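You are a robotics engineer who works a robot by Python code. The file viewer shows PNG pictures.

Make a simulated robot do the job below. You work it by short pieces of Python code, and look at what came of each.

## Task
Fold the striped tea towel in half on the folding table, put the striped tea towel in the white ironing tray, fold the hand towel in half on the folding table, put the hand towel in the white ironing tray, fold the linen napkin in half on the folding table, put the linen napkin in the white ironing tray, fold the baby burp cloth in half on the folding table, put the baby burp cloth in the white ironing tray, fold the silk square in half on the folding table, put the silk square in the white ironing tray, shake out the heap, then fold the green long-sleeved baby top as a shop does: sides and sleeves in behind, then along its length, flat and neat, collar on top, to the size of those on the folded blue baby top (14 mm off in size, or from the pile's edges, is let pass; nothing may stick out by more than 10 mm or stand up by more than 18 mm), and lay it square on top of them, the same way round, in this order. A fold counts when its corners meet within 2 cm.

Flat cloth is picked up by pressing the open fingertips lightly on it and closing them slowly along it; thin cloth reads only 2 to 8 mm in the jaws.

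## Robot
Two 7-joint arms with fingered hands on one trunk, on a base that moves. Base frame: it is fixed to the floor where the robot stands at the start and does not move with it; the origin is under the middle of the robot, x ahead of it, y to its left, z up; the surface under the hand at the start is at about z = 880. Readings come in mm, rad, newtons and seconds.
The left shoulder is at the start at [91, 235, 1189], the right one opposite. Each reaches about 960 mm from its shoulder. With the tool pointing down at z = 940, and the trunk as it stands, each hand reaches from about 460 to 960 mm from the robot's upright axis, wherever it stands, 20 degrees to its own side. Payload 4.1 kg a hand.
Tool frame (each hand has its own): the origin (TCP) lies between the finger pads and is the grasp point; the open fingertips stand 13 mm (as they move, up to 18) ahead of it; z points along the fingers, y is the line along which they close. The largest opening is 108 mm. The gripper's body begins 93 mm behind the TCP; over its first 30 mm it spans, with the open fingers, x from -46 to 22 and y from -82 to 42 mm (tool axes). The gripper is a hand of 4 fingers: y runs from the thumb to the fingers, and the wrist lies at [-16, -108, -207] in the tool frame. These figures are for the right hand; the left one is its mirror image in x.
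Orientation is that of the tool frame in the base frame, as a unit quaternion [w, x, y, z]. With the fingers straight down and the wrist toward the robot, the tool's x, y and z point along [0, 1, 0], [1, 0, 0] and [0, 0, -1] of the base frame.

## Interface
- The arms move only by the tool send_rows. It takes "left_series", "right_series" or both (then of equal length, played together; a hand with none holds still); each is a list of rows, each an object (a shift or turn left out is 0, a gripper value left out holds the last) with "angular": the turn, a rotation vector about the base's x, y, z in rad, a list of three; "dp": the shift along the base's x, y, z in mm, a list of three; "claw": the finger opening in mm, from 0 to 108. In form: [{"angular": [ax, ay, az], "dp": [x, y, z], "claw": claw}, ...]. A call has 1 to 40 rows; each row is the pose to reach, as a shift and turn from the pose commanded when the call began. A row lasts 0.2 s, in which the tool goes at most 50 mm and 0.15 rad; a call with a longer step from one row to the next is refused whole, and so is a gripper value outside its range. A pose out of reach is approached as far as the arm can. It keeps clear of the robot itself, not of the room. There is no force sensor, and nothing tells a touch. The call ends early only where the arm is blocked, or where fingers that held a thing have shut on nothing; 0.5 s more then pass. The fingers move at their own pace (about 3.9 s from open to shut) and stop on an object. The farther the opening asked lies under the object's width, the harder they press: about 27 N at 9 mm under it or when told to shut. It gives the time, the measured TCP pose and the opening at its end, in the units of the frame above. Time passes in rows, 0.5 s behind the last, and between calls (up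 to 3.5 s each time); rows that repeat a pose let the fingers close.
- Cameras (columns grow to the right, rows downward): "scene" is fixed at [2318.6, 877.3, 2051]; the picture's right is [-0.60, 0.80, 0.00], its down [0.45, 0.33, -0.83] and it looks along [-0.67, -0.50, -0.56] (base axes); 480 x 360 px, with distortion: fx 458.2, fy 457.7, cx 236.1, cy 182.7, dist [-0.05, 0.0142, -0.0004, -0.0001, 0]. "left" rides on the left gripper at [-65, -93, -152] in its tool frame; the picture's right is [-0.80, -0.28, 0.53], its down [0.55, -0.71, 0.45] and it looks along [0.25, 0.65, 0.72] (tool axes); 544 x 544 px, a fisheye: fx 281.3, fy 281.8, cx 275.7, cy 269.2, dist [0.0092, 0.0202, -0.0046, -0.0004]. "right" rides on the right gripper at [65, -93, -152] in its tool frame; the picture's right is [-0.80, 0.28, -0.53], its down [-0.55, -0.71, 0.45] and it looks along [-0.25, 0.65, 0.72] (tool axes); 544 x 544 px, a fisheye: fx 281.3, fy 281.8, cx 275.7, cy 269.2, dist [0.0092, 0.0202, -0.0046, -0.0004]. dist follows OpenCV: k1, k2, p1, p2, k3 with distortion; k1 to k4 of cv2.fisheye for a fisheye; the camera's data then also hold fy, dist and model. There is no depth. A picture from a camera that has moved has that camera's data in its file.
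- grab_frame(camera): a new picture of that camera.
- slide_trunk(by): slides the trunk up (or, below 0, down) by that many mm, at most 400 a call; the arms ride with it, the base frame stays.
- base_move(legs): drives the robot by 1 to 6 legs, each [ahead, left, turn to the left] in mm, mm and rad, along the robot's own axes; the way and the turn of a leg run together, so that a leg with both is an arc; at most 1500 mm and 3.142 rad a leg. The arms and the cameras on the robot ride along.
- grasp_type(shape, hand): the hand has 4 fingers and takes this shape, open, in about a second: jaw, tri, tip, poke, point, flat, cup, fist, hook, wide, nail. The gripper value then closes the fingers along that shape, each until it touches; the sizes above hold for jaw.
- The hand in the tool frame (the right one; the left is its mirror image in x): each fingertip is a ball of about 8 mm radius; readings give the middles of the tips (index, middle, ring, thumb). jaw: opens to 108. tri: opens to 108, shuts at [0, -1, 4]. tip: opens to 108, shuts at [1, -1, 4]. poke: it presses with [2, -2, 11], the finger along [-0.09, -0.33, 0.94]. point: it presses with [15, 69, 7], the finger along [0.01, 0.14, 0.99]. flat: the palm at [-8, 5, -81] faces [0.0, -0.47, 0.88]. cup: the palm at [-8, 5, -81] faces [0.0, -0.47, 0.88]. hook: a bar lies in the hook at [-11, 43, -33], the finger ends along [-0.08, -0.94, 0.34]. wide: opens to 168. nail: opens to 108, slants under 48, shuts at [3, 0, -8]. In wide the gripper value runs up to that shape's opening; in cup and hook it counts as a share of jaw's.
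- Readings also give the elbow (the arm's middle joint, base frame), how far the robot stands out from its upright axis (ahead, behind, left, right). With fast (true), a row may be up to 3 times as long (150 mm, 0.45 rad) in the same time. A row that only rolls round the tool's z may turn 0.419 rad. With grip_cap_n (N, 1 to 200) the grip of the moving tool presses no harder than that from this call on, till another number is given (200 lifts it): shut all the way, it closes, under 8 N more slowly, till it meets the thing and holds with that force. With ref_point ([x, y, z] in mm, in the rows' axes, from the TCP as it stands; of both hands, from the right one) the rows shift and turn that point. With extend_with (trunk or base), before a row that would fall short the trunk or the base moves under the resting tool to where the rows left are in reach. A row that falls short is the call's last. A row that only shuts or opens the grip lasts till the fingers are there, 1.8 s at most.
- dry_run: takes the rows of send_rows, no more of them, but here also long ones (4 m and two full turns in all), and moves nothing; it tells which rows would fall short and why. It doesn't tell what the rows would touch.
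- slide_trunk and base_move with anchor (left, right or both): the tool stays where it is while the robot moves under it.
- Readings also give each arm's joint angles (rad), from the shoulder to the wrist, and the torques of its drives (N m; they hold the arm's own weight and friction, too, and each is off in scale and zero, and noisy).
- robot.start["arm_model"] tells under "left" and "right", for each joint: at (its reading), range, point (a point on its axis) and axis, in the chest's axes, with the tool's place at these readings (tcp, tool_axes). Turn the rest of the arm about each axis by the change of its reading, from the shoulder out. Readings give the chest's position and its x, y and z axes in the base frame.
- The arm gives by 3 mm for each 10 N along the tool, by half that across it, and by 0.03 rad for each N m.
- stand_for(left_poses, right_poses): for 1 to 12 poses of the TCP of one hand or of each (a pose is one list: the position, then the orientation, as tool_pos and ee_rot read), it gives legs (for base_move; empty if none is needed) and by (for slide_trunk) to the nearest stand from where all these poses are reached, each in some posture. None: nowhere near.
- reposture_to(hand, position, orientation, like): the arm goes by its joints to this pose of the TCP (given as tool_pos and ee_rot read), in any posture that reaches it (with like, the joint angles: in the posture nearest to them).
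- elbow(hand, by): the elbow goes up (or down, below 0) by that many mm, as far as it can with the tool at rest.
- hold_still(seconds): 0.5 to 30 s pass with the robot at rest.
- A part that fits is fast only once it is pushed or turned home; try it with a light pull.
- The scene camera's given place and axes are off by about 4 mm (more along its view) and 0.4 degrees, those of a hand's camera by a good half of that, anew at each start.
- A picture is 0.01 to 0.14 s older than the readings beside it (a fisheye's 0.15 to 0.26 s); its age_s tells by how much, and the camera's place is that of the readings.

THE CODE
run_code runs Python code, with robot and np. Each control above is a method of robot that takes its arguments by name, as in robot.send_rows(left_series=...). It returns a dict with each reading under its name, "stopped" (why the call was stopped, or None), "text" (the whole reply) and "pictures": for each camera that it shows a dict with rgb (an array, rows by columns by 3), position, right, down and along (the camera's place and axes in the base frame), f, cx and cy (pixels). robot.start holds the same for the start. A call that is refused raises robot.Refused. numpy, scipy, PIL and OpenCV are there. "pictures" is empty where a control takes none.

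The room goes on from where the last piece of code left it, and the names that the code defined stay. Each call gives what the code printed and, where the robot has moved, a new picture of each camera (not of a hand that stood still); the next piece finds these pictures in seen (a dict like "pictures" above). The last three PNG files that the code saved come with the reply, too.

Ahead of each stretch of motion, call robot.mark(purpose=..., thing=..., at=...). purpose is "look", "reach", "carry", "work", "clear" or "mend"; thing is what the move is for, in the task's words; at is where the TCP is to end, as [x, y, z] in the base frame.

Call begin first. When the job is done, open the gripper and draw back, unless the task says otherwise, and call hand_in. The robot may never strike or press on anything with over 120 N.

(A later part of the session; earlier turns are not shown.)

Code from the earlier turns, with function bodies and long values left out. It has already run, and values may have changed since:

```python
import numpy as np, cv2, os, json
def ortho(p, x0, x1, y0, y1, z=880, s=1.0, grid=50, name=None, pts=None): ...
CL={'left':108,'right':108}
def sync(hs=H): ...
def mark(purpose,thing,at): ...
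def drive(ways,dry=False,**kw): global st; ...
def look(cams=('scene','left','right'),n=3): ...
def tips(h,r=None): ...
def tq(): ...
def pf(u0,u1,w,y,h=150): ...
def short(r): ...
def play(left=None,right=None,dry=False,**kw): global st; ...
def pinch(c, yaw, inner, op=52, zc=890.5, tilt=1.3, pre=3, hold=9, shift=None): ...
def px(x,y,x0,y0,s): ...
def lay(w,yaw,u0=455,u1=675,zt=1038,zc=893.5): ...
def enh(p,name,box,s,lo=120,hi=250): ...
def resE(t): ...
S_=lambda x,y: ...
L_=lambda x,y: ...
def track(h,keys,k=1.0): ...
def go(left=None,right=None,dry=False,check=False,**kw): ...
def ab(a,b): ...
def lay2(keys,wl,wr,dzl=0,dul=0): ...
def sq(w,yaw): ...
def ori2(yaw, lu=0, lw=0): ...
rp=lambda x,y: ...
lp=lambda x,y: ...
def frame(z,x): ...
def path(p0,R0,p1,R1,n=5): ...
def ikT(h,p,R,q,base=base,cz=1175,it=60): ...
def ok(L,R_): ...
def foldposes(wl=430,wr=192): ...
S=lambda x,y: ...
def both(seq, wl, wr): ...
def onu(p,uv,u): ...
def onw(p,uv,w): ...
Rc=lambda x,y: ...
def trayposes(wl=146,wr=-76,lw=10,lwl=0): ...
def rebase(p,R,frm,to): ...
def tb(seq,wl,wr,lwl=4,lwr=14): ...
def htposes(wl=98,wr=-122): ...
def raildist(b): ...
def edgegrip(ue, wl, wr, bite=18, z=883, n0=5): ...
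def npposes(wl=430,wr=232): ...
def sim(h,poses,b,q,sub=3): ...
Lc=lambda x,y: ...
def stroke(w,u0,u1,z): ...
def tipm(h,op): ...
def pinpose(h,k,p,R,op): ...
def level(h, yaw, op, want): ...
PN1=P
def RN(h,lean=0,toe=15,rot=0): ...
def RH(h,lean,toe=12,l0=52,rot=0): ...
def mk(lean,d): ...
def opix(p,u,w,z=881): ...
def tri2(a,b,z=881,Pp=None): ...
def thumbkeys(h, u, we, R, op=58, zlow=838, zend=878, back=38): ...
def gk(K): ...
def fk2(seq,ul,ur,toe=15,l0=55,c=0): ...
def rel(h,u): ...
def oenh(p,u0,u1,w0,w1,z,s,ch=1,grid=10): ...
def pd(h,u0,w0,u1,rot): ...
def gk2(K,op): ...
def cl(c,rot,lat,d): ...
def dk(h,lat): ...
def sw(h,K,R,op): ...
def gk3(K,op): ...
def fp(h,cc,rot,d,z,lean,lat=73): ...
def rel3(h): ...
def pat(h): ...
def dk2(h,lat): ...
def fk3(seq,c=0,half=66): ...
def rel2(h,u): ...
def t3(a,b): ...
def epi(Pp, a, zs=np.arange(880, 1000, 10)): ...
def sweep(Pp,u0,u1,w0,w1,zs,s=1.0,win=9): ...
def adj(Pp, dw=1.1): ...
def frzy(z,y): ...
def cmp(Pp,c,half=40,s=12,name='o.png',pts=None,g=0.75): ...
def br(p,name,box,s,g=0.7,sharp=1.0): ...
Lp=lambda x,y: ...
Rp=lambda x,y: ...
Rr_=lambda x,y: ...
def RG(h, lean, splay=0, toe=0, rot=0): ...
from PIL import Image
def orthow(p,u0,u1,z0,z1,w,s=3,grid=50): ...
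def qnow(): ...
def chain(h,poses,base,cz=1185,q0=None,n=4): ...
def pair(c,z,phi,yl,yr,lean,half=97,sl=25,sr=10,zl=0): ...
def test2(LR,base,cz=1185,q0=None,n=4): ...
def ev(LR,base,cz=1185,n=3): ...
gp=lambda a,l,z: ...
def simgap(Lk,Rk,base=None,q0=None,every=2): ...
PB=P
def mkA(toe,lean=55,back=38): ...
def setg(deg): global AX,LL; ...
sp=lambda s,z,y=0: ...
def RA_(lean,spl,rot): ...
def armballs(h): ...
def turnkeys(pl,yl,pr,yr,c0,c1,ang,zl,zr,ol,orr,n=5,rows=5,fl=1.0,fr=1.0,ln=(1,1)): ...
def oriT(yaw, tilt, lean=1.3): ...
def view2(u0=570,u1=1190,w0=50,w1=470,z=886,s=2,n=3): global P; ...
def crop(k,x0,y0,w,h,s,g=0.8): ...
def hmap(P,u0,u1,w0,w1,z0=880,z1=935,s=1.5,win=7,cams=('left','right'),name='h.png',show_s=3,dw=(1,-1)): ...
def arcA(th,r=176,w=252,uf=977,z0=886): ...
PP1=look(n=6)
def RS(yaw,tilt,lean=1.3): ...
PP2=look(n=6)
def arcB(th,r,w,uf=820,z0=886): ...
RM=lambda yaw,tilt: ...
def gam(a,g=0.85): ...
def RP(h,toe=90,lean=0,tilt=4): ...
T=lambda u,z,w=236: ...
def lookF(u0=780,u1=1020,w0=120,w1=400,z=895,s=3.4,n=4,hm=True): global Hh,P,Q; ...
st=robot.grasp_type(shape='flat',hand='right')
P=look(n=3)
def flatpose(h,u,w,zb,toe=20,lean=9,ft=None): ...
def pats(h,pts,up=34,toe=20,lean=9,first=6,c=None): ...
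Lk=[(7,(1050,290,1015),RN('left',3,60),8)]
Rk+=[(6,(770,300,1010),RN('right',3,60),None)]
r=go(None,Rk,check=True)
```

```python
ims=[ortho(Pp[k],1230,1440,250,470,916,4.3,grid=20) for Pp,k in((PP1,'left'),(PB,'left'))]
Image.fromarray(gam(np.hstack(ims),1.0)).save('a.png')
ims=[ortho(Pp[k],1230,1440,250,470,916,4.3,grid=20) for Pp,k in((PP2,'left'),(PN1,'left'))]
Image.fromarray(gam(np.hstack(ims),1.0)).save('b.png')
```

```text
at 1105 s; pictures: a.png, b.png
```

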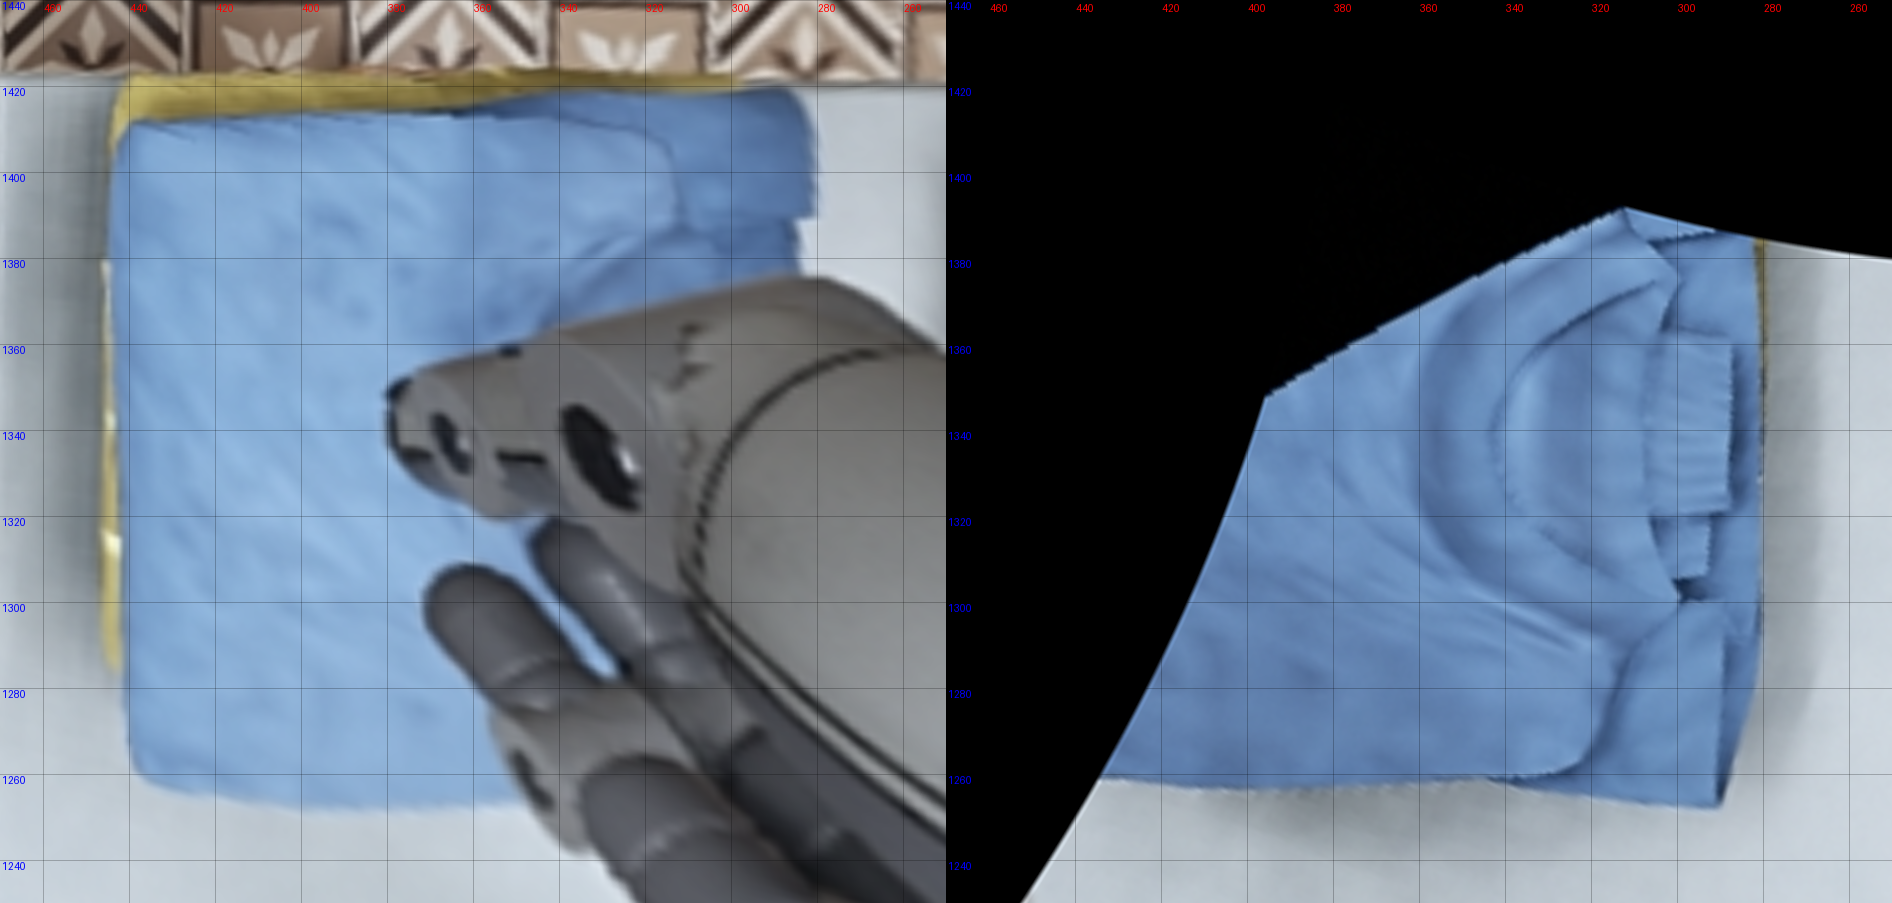

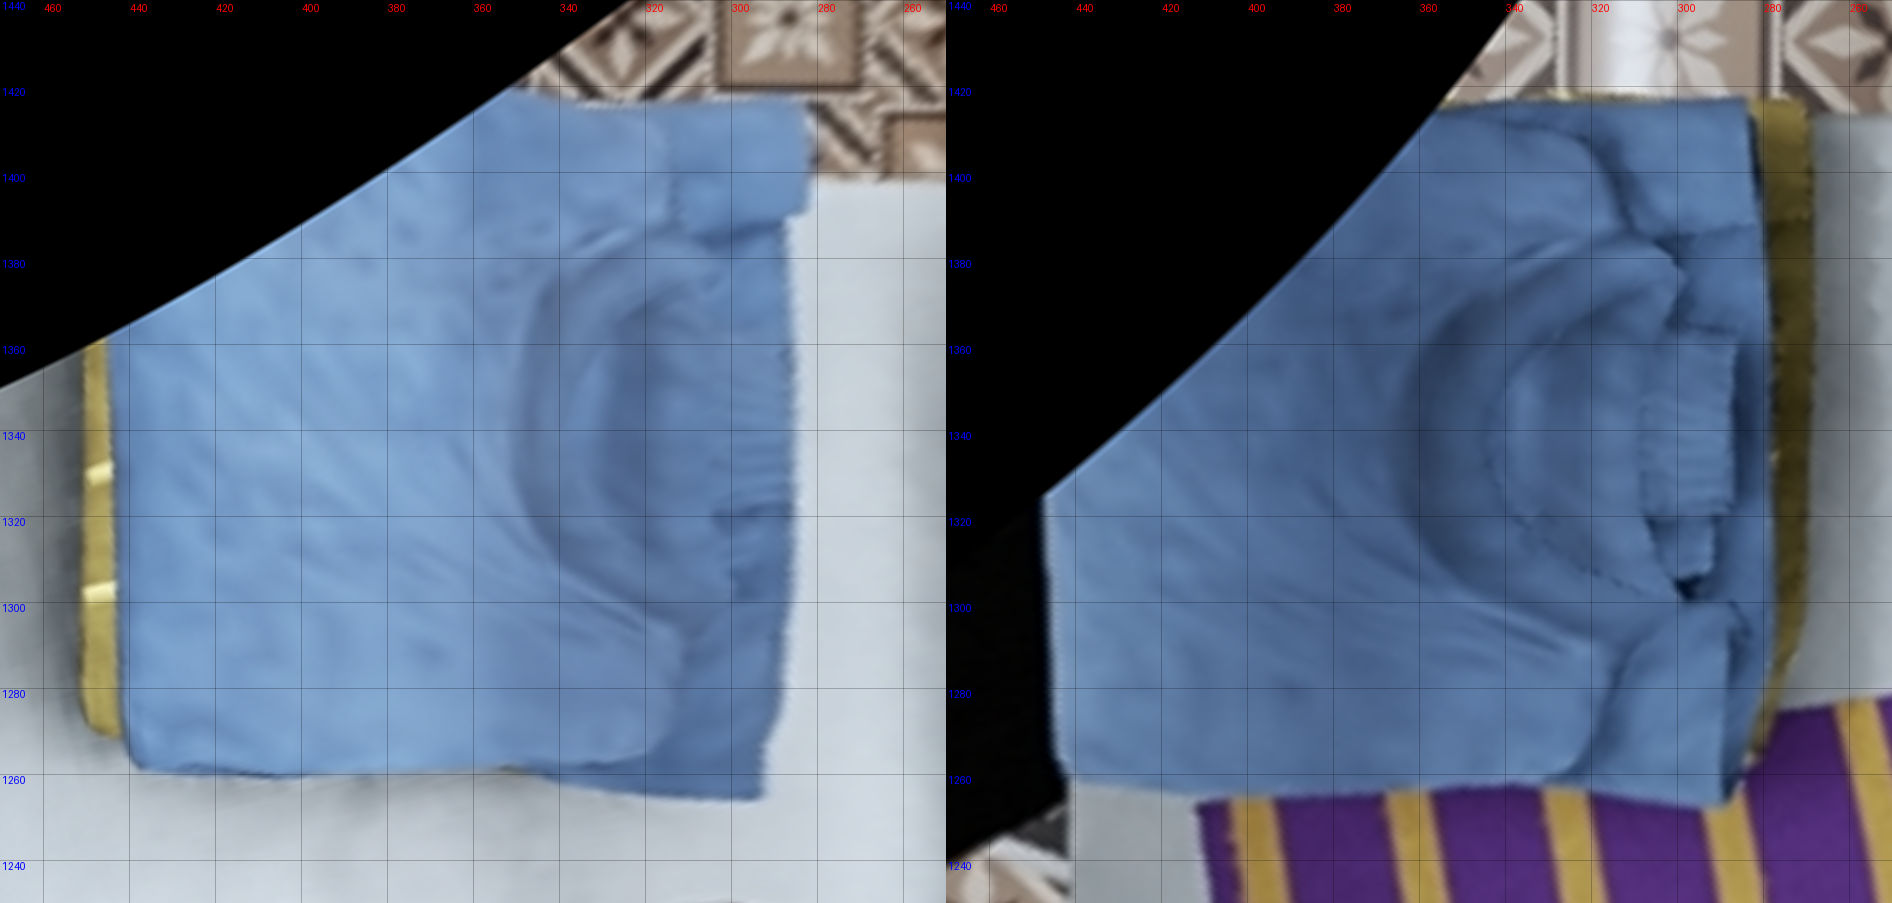

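```python
mark('reach','green baby top',(830,406,1010))
st=robot.grasp_type(shape='jaw',hand='right'); CL['right']=108
drive([(898,997,-90)])
sync(); 
Lk=[(12,(958,402,925),RP('left',50),8)]; Rk=[(12,(838,385,925),RP('right',50),8)]
Lk2=Lk+[(3,(958,402,896),None,8),(8,(958,460,896),None,8)]; Rk2=Rk+[(3,(838,385,896),None,8),(8,(838,455,896),None,8)]
print(ok(Lk2,Rk2),simgap(Lk2,Rk2))
for h,K in(('left',Lk),('right',Rk)): print((np.array(tipm(h,8))@K[0][2].T+K[0][1]).round(0))
lookF(w0=120,w1=480,s=2.7)
```

```text
leg [-106.23   60.75   -0.  ] least distance to the table 420.0
t 1108.1 stopped None base [899.3 996.4 -90.1] chest z 1195.1
  left [1110.   394.  1014.4] off cmd [0. 0. 0.] rot 0.000 open 9.2 q [ 1.41  1.38 -1.4   2.1   1.72 -0.68 -0.05]
  right [ 829.2  405.5 1009.4] off cmd [0. 0. 0.] rot 0.000 open 105.4 q [ 1.74  1.08 -1.8   2.15  1.26 -0.48  0.6 ]
OK ('err', 0, 'mg', np.float64(0.28), 'min gap', 41, 'lowest elbow', 1158)
[[943. 401. 922.]
 [955. 387. 920.]
 [967. 373. 923.]
 [967. 411. 922.]]
[[853. 384. 922.]
 [841. 370. 920.]
 [829. 356. 923.]
 [829. 394. 922.]]
at 1108 s; pictures: scene, right, left, o.png, h.png
```

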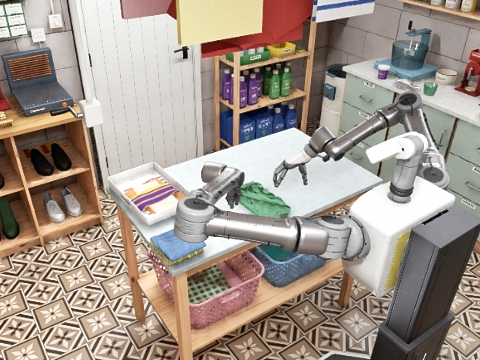

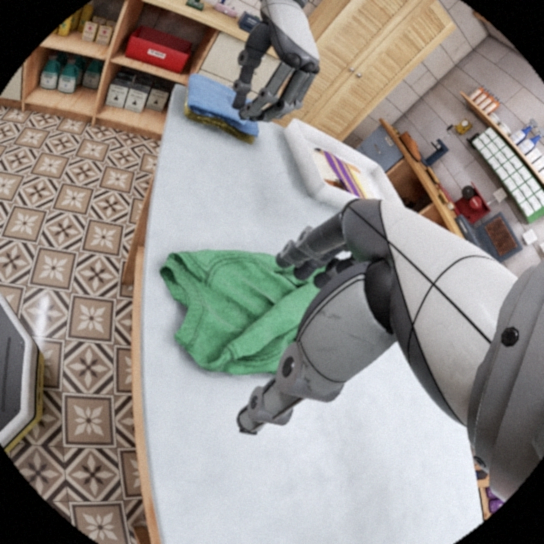

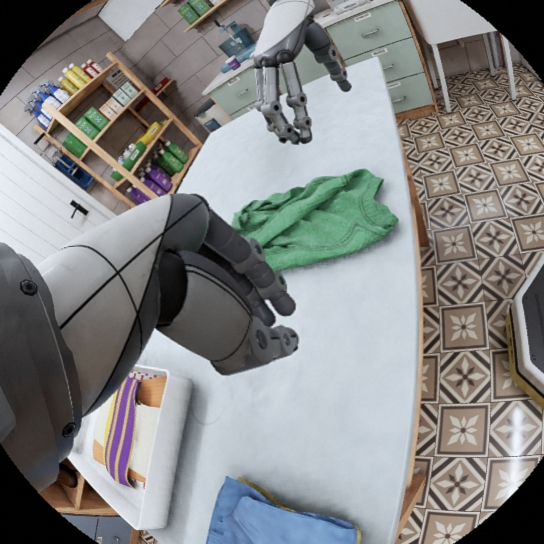

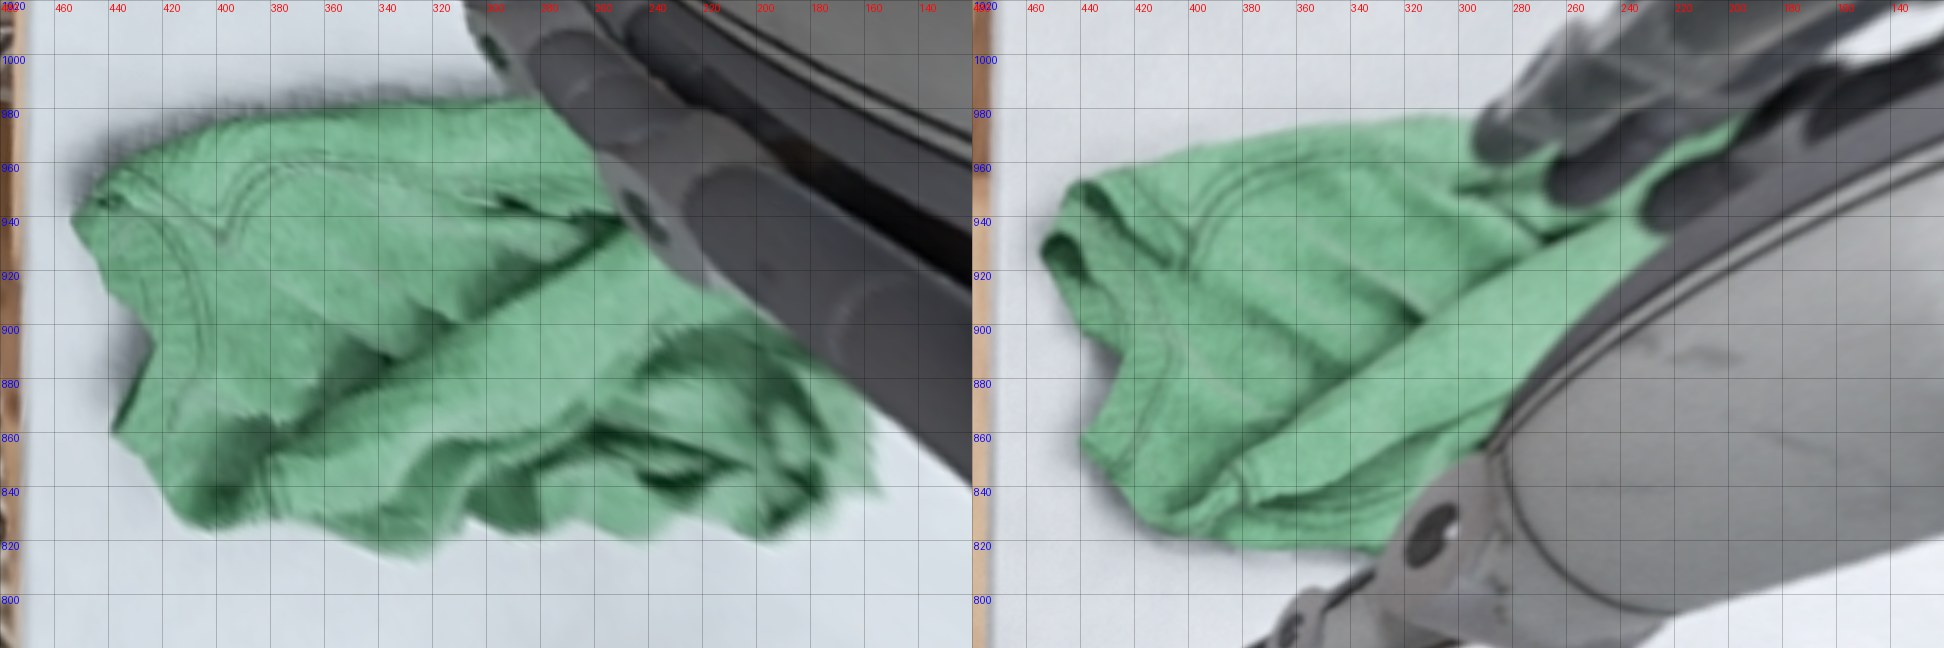

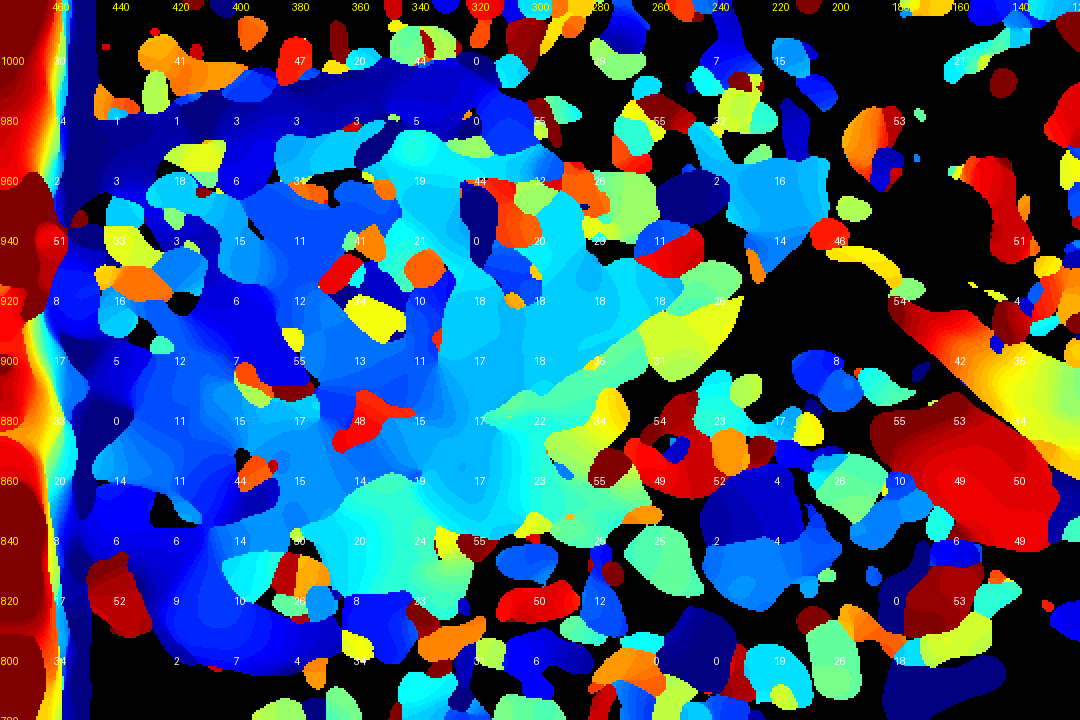

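```python
Rl,Rr=RP('left',56),RP('right',56)
Lk=[(13,(962,402,926),Rl,8),(3,(955,402,908),None,8),(2,(953,402,896),None,8),(1,None,None,8),(9,(953,470,896),None,8),(1,None,None,8),(3,(955,470,925),None,8)]
Rk=[(13,(828,390,926),Rr,8),(3,(839,390,908),None,8),(2,(843,390,896.3),None,8),(1,None,None,8),(9,(843,464,896.3),None,8),(1,None,None,8),(3,(841,464,925),None,8)]
Lk+=[(5,(985,500,950),RN('left',14,35),30)]; Rk+=[(5,(815,500,950),RN('right',14,35),30)]
print(ok(Lk,Rk),simgap(Lk,Rk))
mark('work','green baby top',(843,464,896))
r=go(Lk,Rk,check=True)
if r:
    lookF(w0=180,w1=560,s=2.5,z=888,hm=False)
    Image.fromarray(np.hstack([crop('left',0,0,544,544,1.8),crop('right',0,0,544,544,1.8)])).save('a.png')
```

```text
OK ('err', 0, 'mg', np.float64(0.03), 'min gap', 25, 'lowest elbow', 1145)
t 1116.1 stopped None base [899.3 996.2 -90.1] chest z 1192.7
  left [984.7 500.3 951.1] off cmd [-0.3  0.3  1.1] rot 0.003 open 29.6 q [ 1.24  1.17 -1.69  2.52  0.14 -0.98  1.54]
  right [814.7 501.1 950.5] off cmd [-0.3  1.1  0.5] rot 0.003 open 29.4 q [ 1.13  1.12 -1.56  2.52  0.19 -1.04  1.44]
at 1116 s; pictures: scene, right, left, o.png, a.png
```

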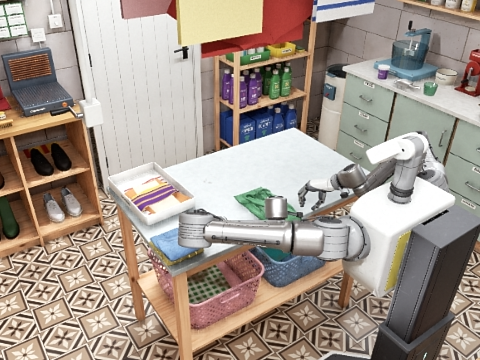

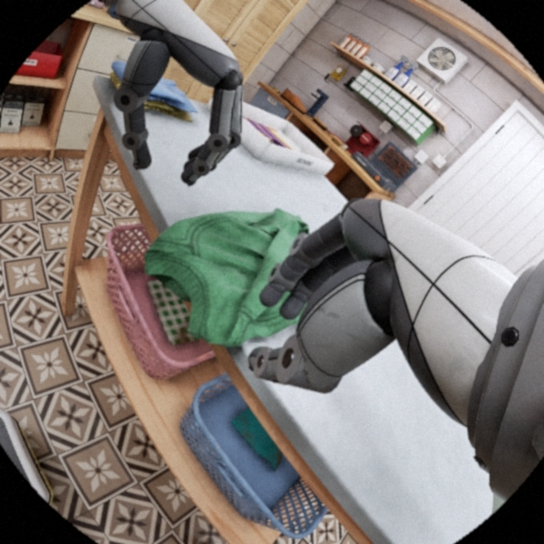

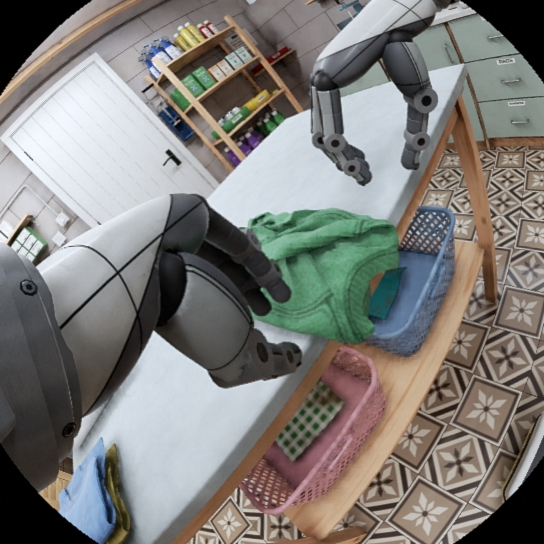

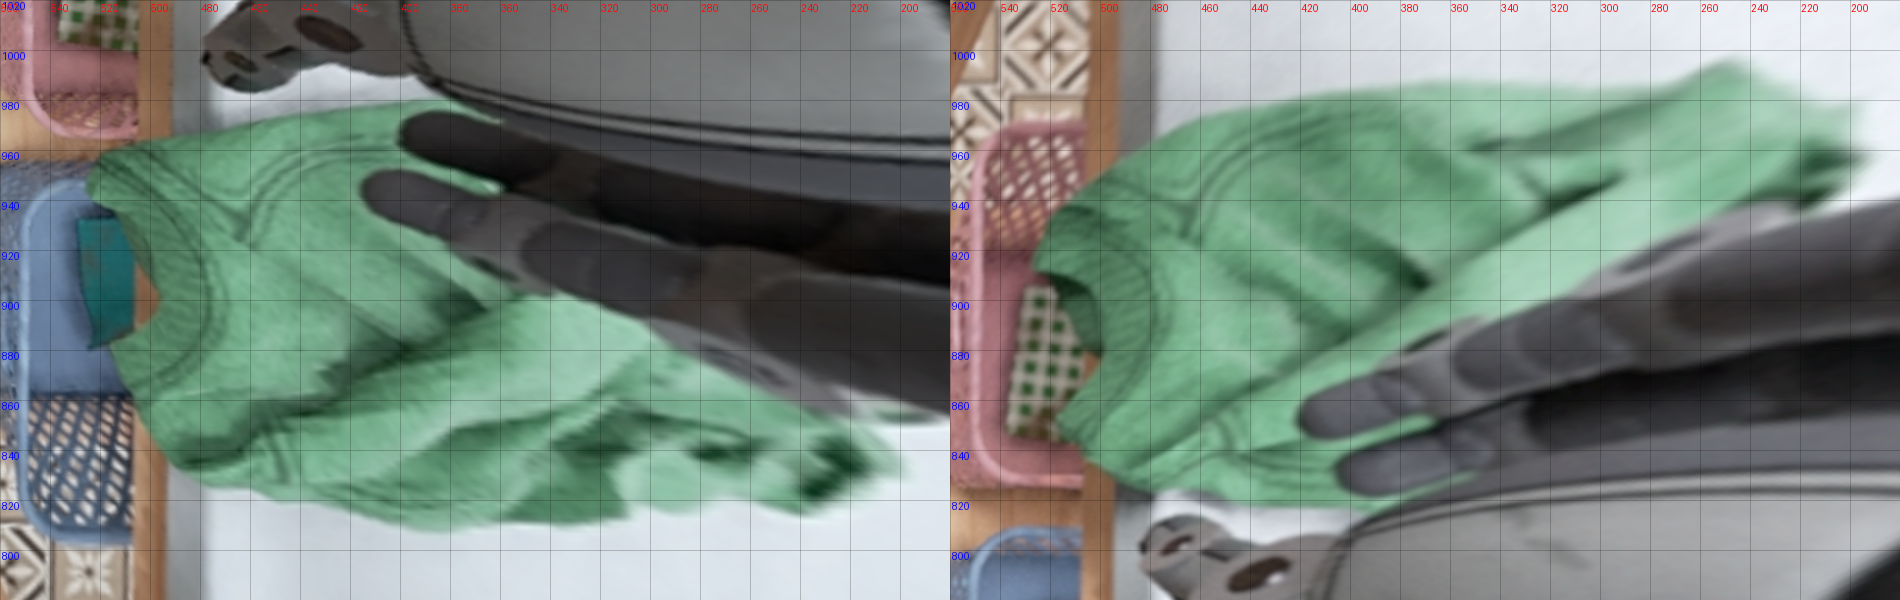

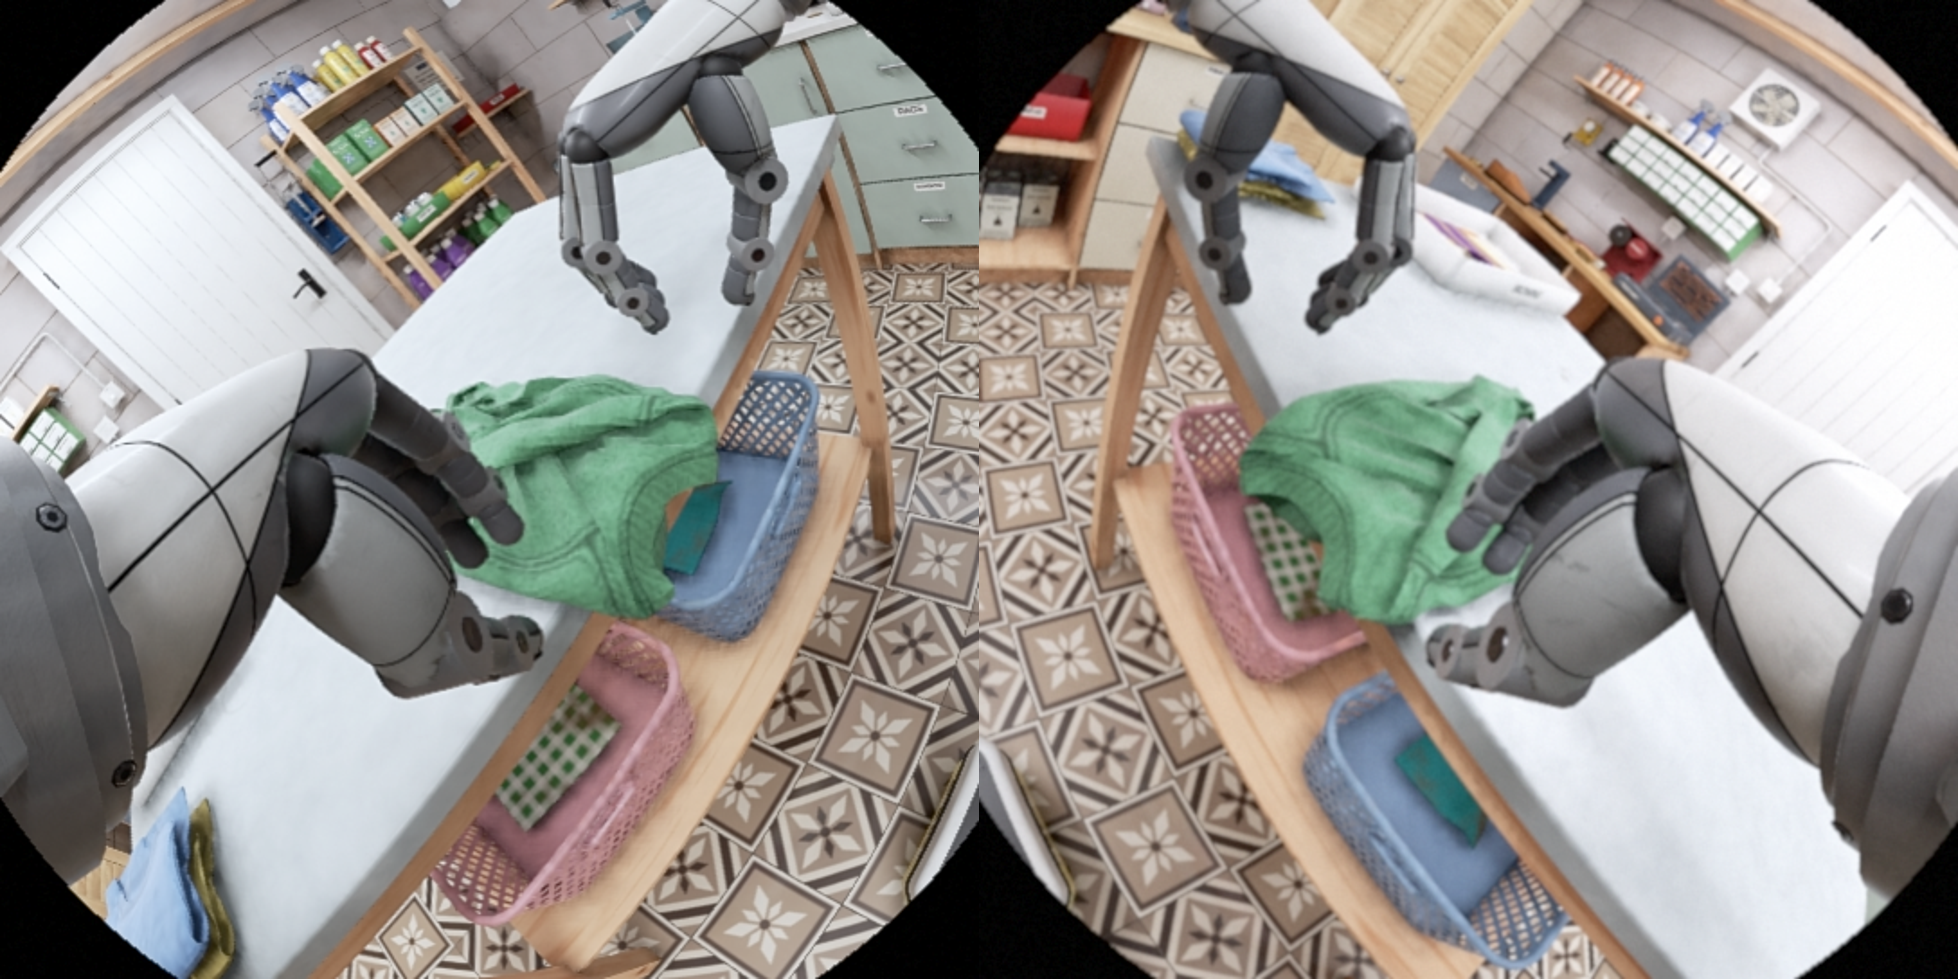

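```python
def fk4(seq,ul,ur,toe=20,c=0):
    return [(n,(ul,w,z),RH('left',l,toe=toe,l0=55),c) for n,w,z,l in seq],[(n,(ur,w,z),RH('right',l,toe=toe,l0=55),c) for n,w,z,l in seq]
for toe in (20,26):
    Rl,Rr=RH('left',55,toe=toe,l0=55),RH('right',55,toe=toe,l0=55); op=58
    KL=thumbkeys('left',953,471.5,Rl,op,zlow=838,zend=878); KR=thumbkeys('right',845,473,Rr,op,zlow=838,zend=878)
    sw2=lambda h,K,R: [(5,K[0][0]+[0,8,26],RH(h,38,toe=toe,l0=55),op-6),(4,K[0][0],R,op)]
    La,Ra=sw2('left',KL,Rl),sw2('right',KR,Rr)
    ul,ur=KL[3][0][0],KR[3][0][0]; print(np.round(KL[3][0]),np.round(KR[3][0]))
    for le in(-15,-25,-35):
        a,b=fk4([(3,465,925,45),(3,435,962,28),(3,390,978,10),(3,345,968,-5),(3,312,948,le),(2,294,928,le)],ul,ur,toe)
        Lk=La+gk2(KL,op)+a; Rk=Ra+gk2(KR,op)+b
        print(toe,le,ok(Lk,Rk),simgap(Lk,Rk))
cmp(P,(900,500,875),half=80,s=6)
```

```text
[953. 479. 887.] [845. 481. 887.]
20 -15 OK ('err', 0, 'mg', np.float64(0.04), 'min gap', 28, 'lowest elbow', 938)
20 -25 OK ('err', 0, 'mg', np.float64(0.04), 'min gap', 28, 'lowest elbow', 938)
20 -35 OK ('err', 0, 'mg', np.float64(0.04), 'min gap', 28, 'lowest elbow', 938)
[953. 479. 887.] [845. 481. 887.]
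26 -15 OK ('err', 0, 'mg', np.float64(0.04), 'min gap', 52, 'lowest elbow', 959)
26 -25 OK ('err', 0, 'mg', np.float64(0.04), 'min gap', 52, 'lowest elbow', 959)
26 -35 OK ('err', 0, 'mg', np.float64(0.04), 'min gap', 52, 'lowest elbow', 959)
at 1116 s; pictures: scene, o.png
```

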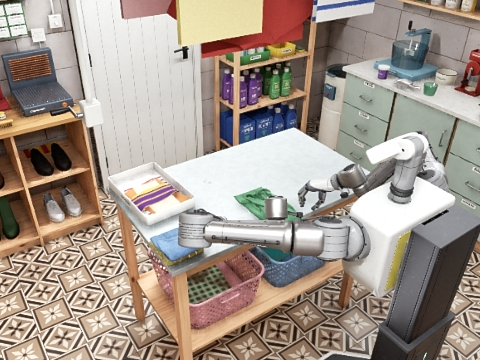

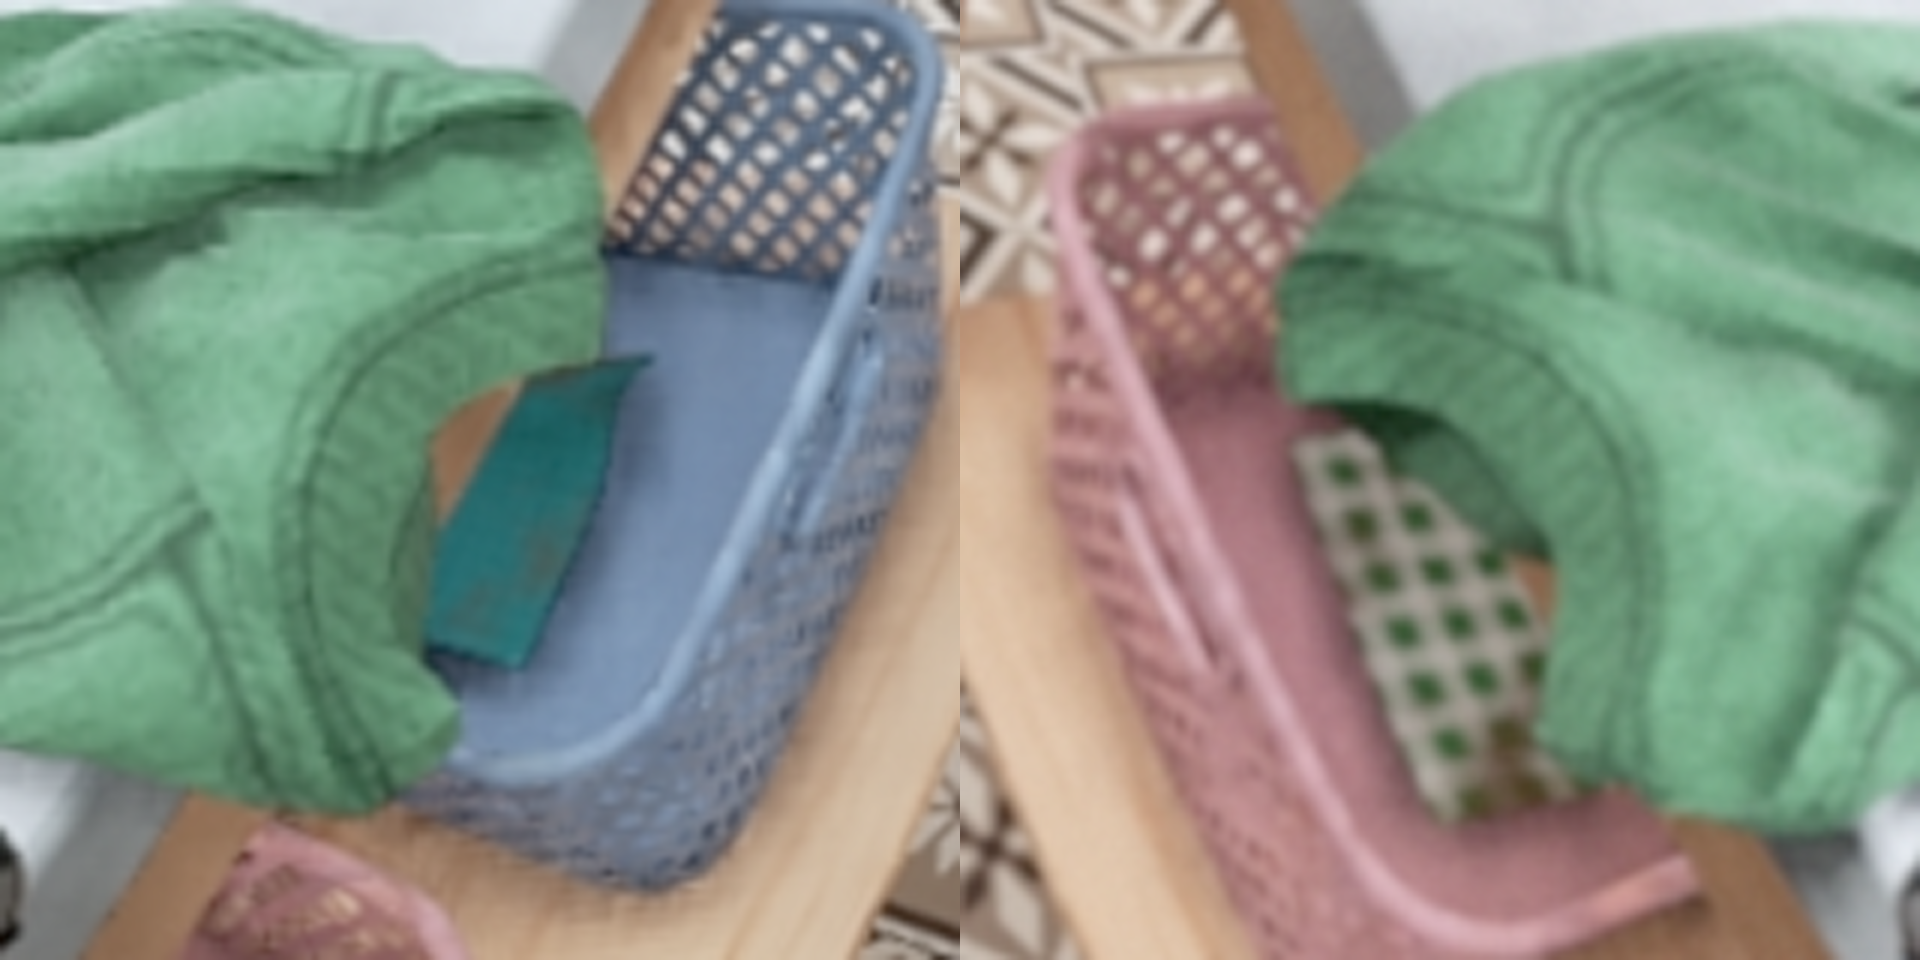

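```python
toe=22; op=58
Rl,Rr=RH('left',55,toe=toe,l0=55),RH('right',55,toe=toe,l0=55)
KL=thumbkeys('left',953,471.5,Rl,op,zlow=838,zend=878,back=44); KR=thumbkeys('right',845,473,Rr,op,zlow=838,zend=878,back=44)
sw2=lambda h,K,R: [(5,K[0][0]+[0,10,34],RH(h,38,toe=toe,l0=55),op-6),(4,K[0][0],R,op)]
La,Ra=sw2('left',KL,Rl),sw2('right',KR,Rr)
print(ok(La,Ra),simgap(La,Ra))
mark('reach','green baby top',KR[3][0])
r=go(La,Ra,check=True)
if r:
    P=look(n=4); PS4=P
    print(tips('left').round(0),tips('right').round(0))
    Image.fromarray(np.hstack([crop('left',0,0,544,544,1.8),crop('right',0,0,544,544,1.8)])).save('a.png')
    cmp(P,(900,500,875),half=100,s=4.8)
```

```text
OK ('err', 0, 'mg', np.float64(0.04), 'min gap', 40, 'lowest elbow', 944)
t 1118.3 stopped None base [899.3 996.2 -90.1] chest z 1195.2
  left [942.5 510.3 869.9] off cmd [-0.3  0.9  0.2] rot 0.003 open 56.6 q [ 0.7   0.8  -1.74  2.08 -1.12 -1.35  1.97]
  right [854.7 511.4 869.4] off cmd [-0.5  0.5 -0.3] rot 0.004 open 57.3 q [ 0.63  0.78 -1.64  2.07 -1.14 -1.28  1.92]
[[925. 491. 897.]
 [942. 485. 896.]
 [960. 479. 900.]
 [953. 526. 839.]] [[872. 492. 897.]
 [855. 485. 897.]
 [837. 481. 900.]
 [844. 527. 837.]]
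at 1118 s; pictures: scene, right, left, a.png, o.png
```

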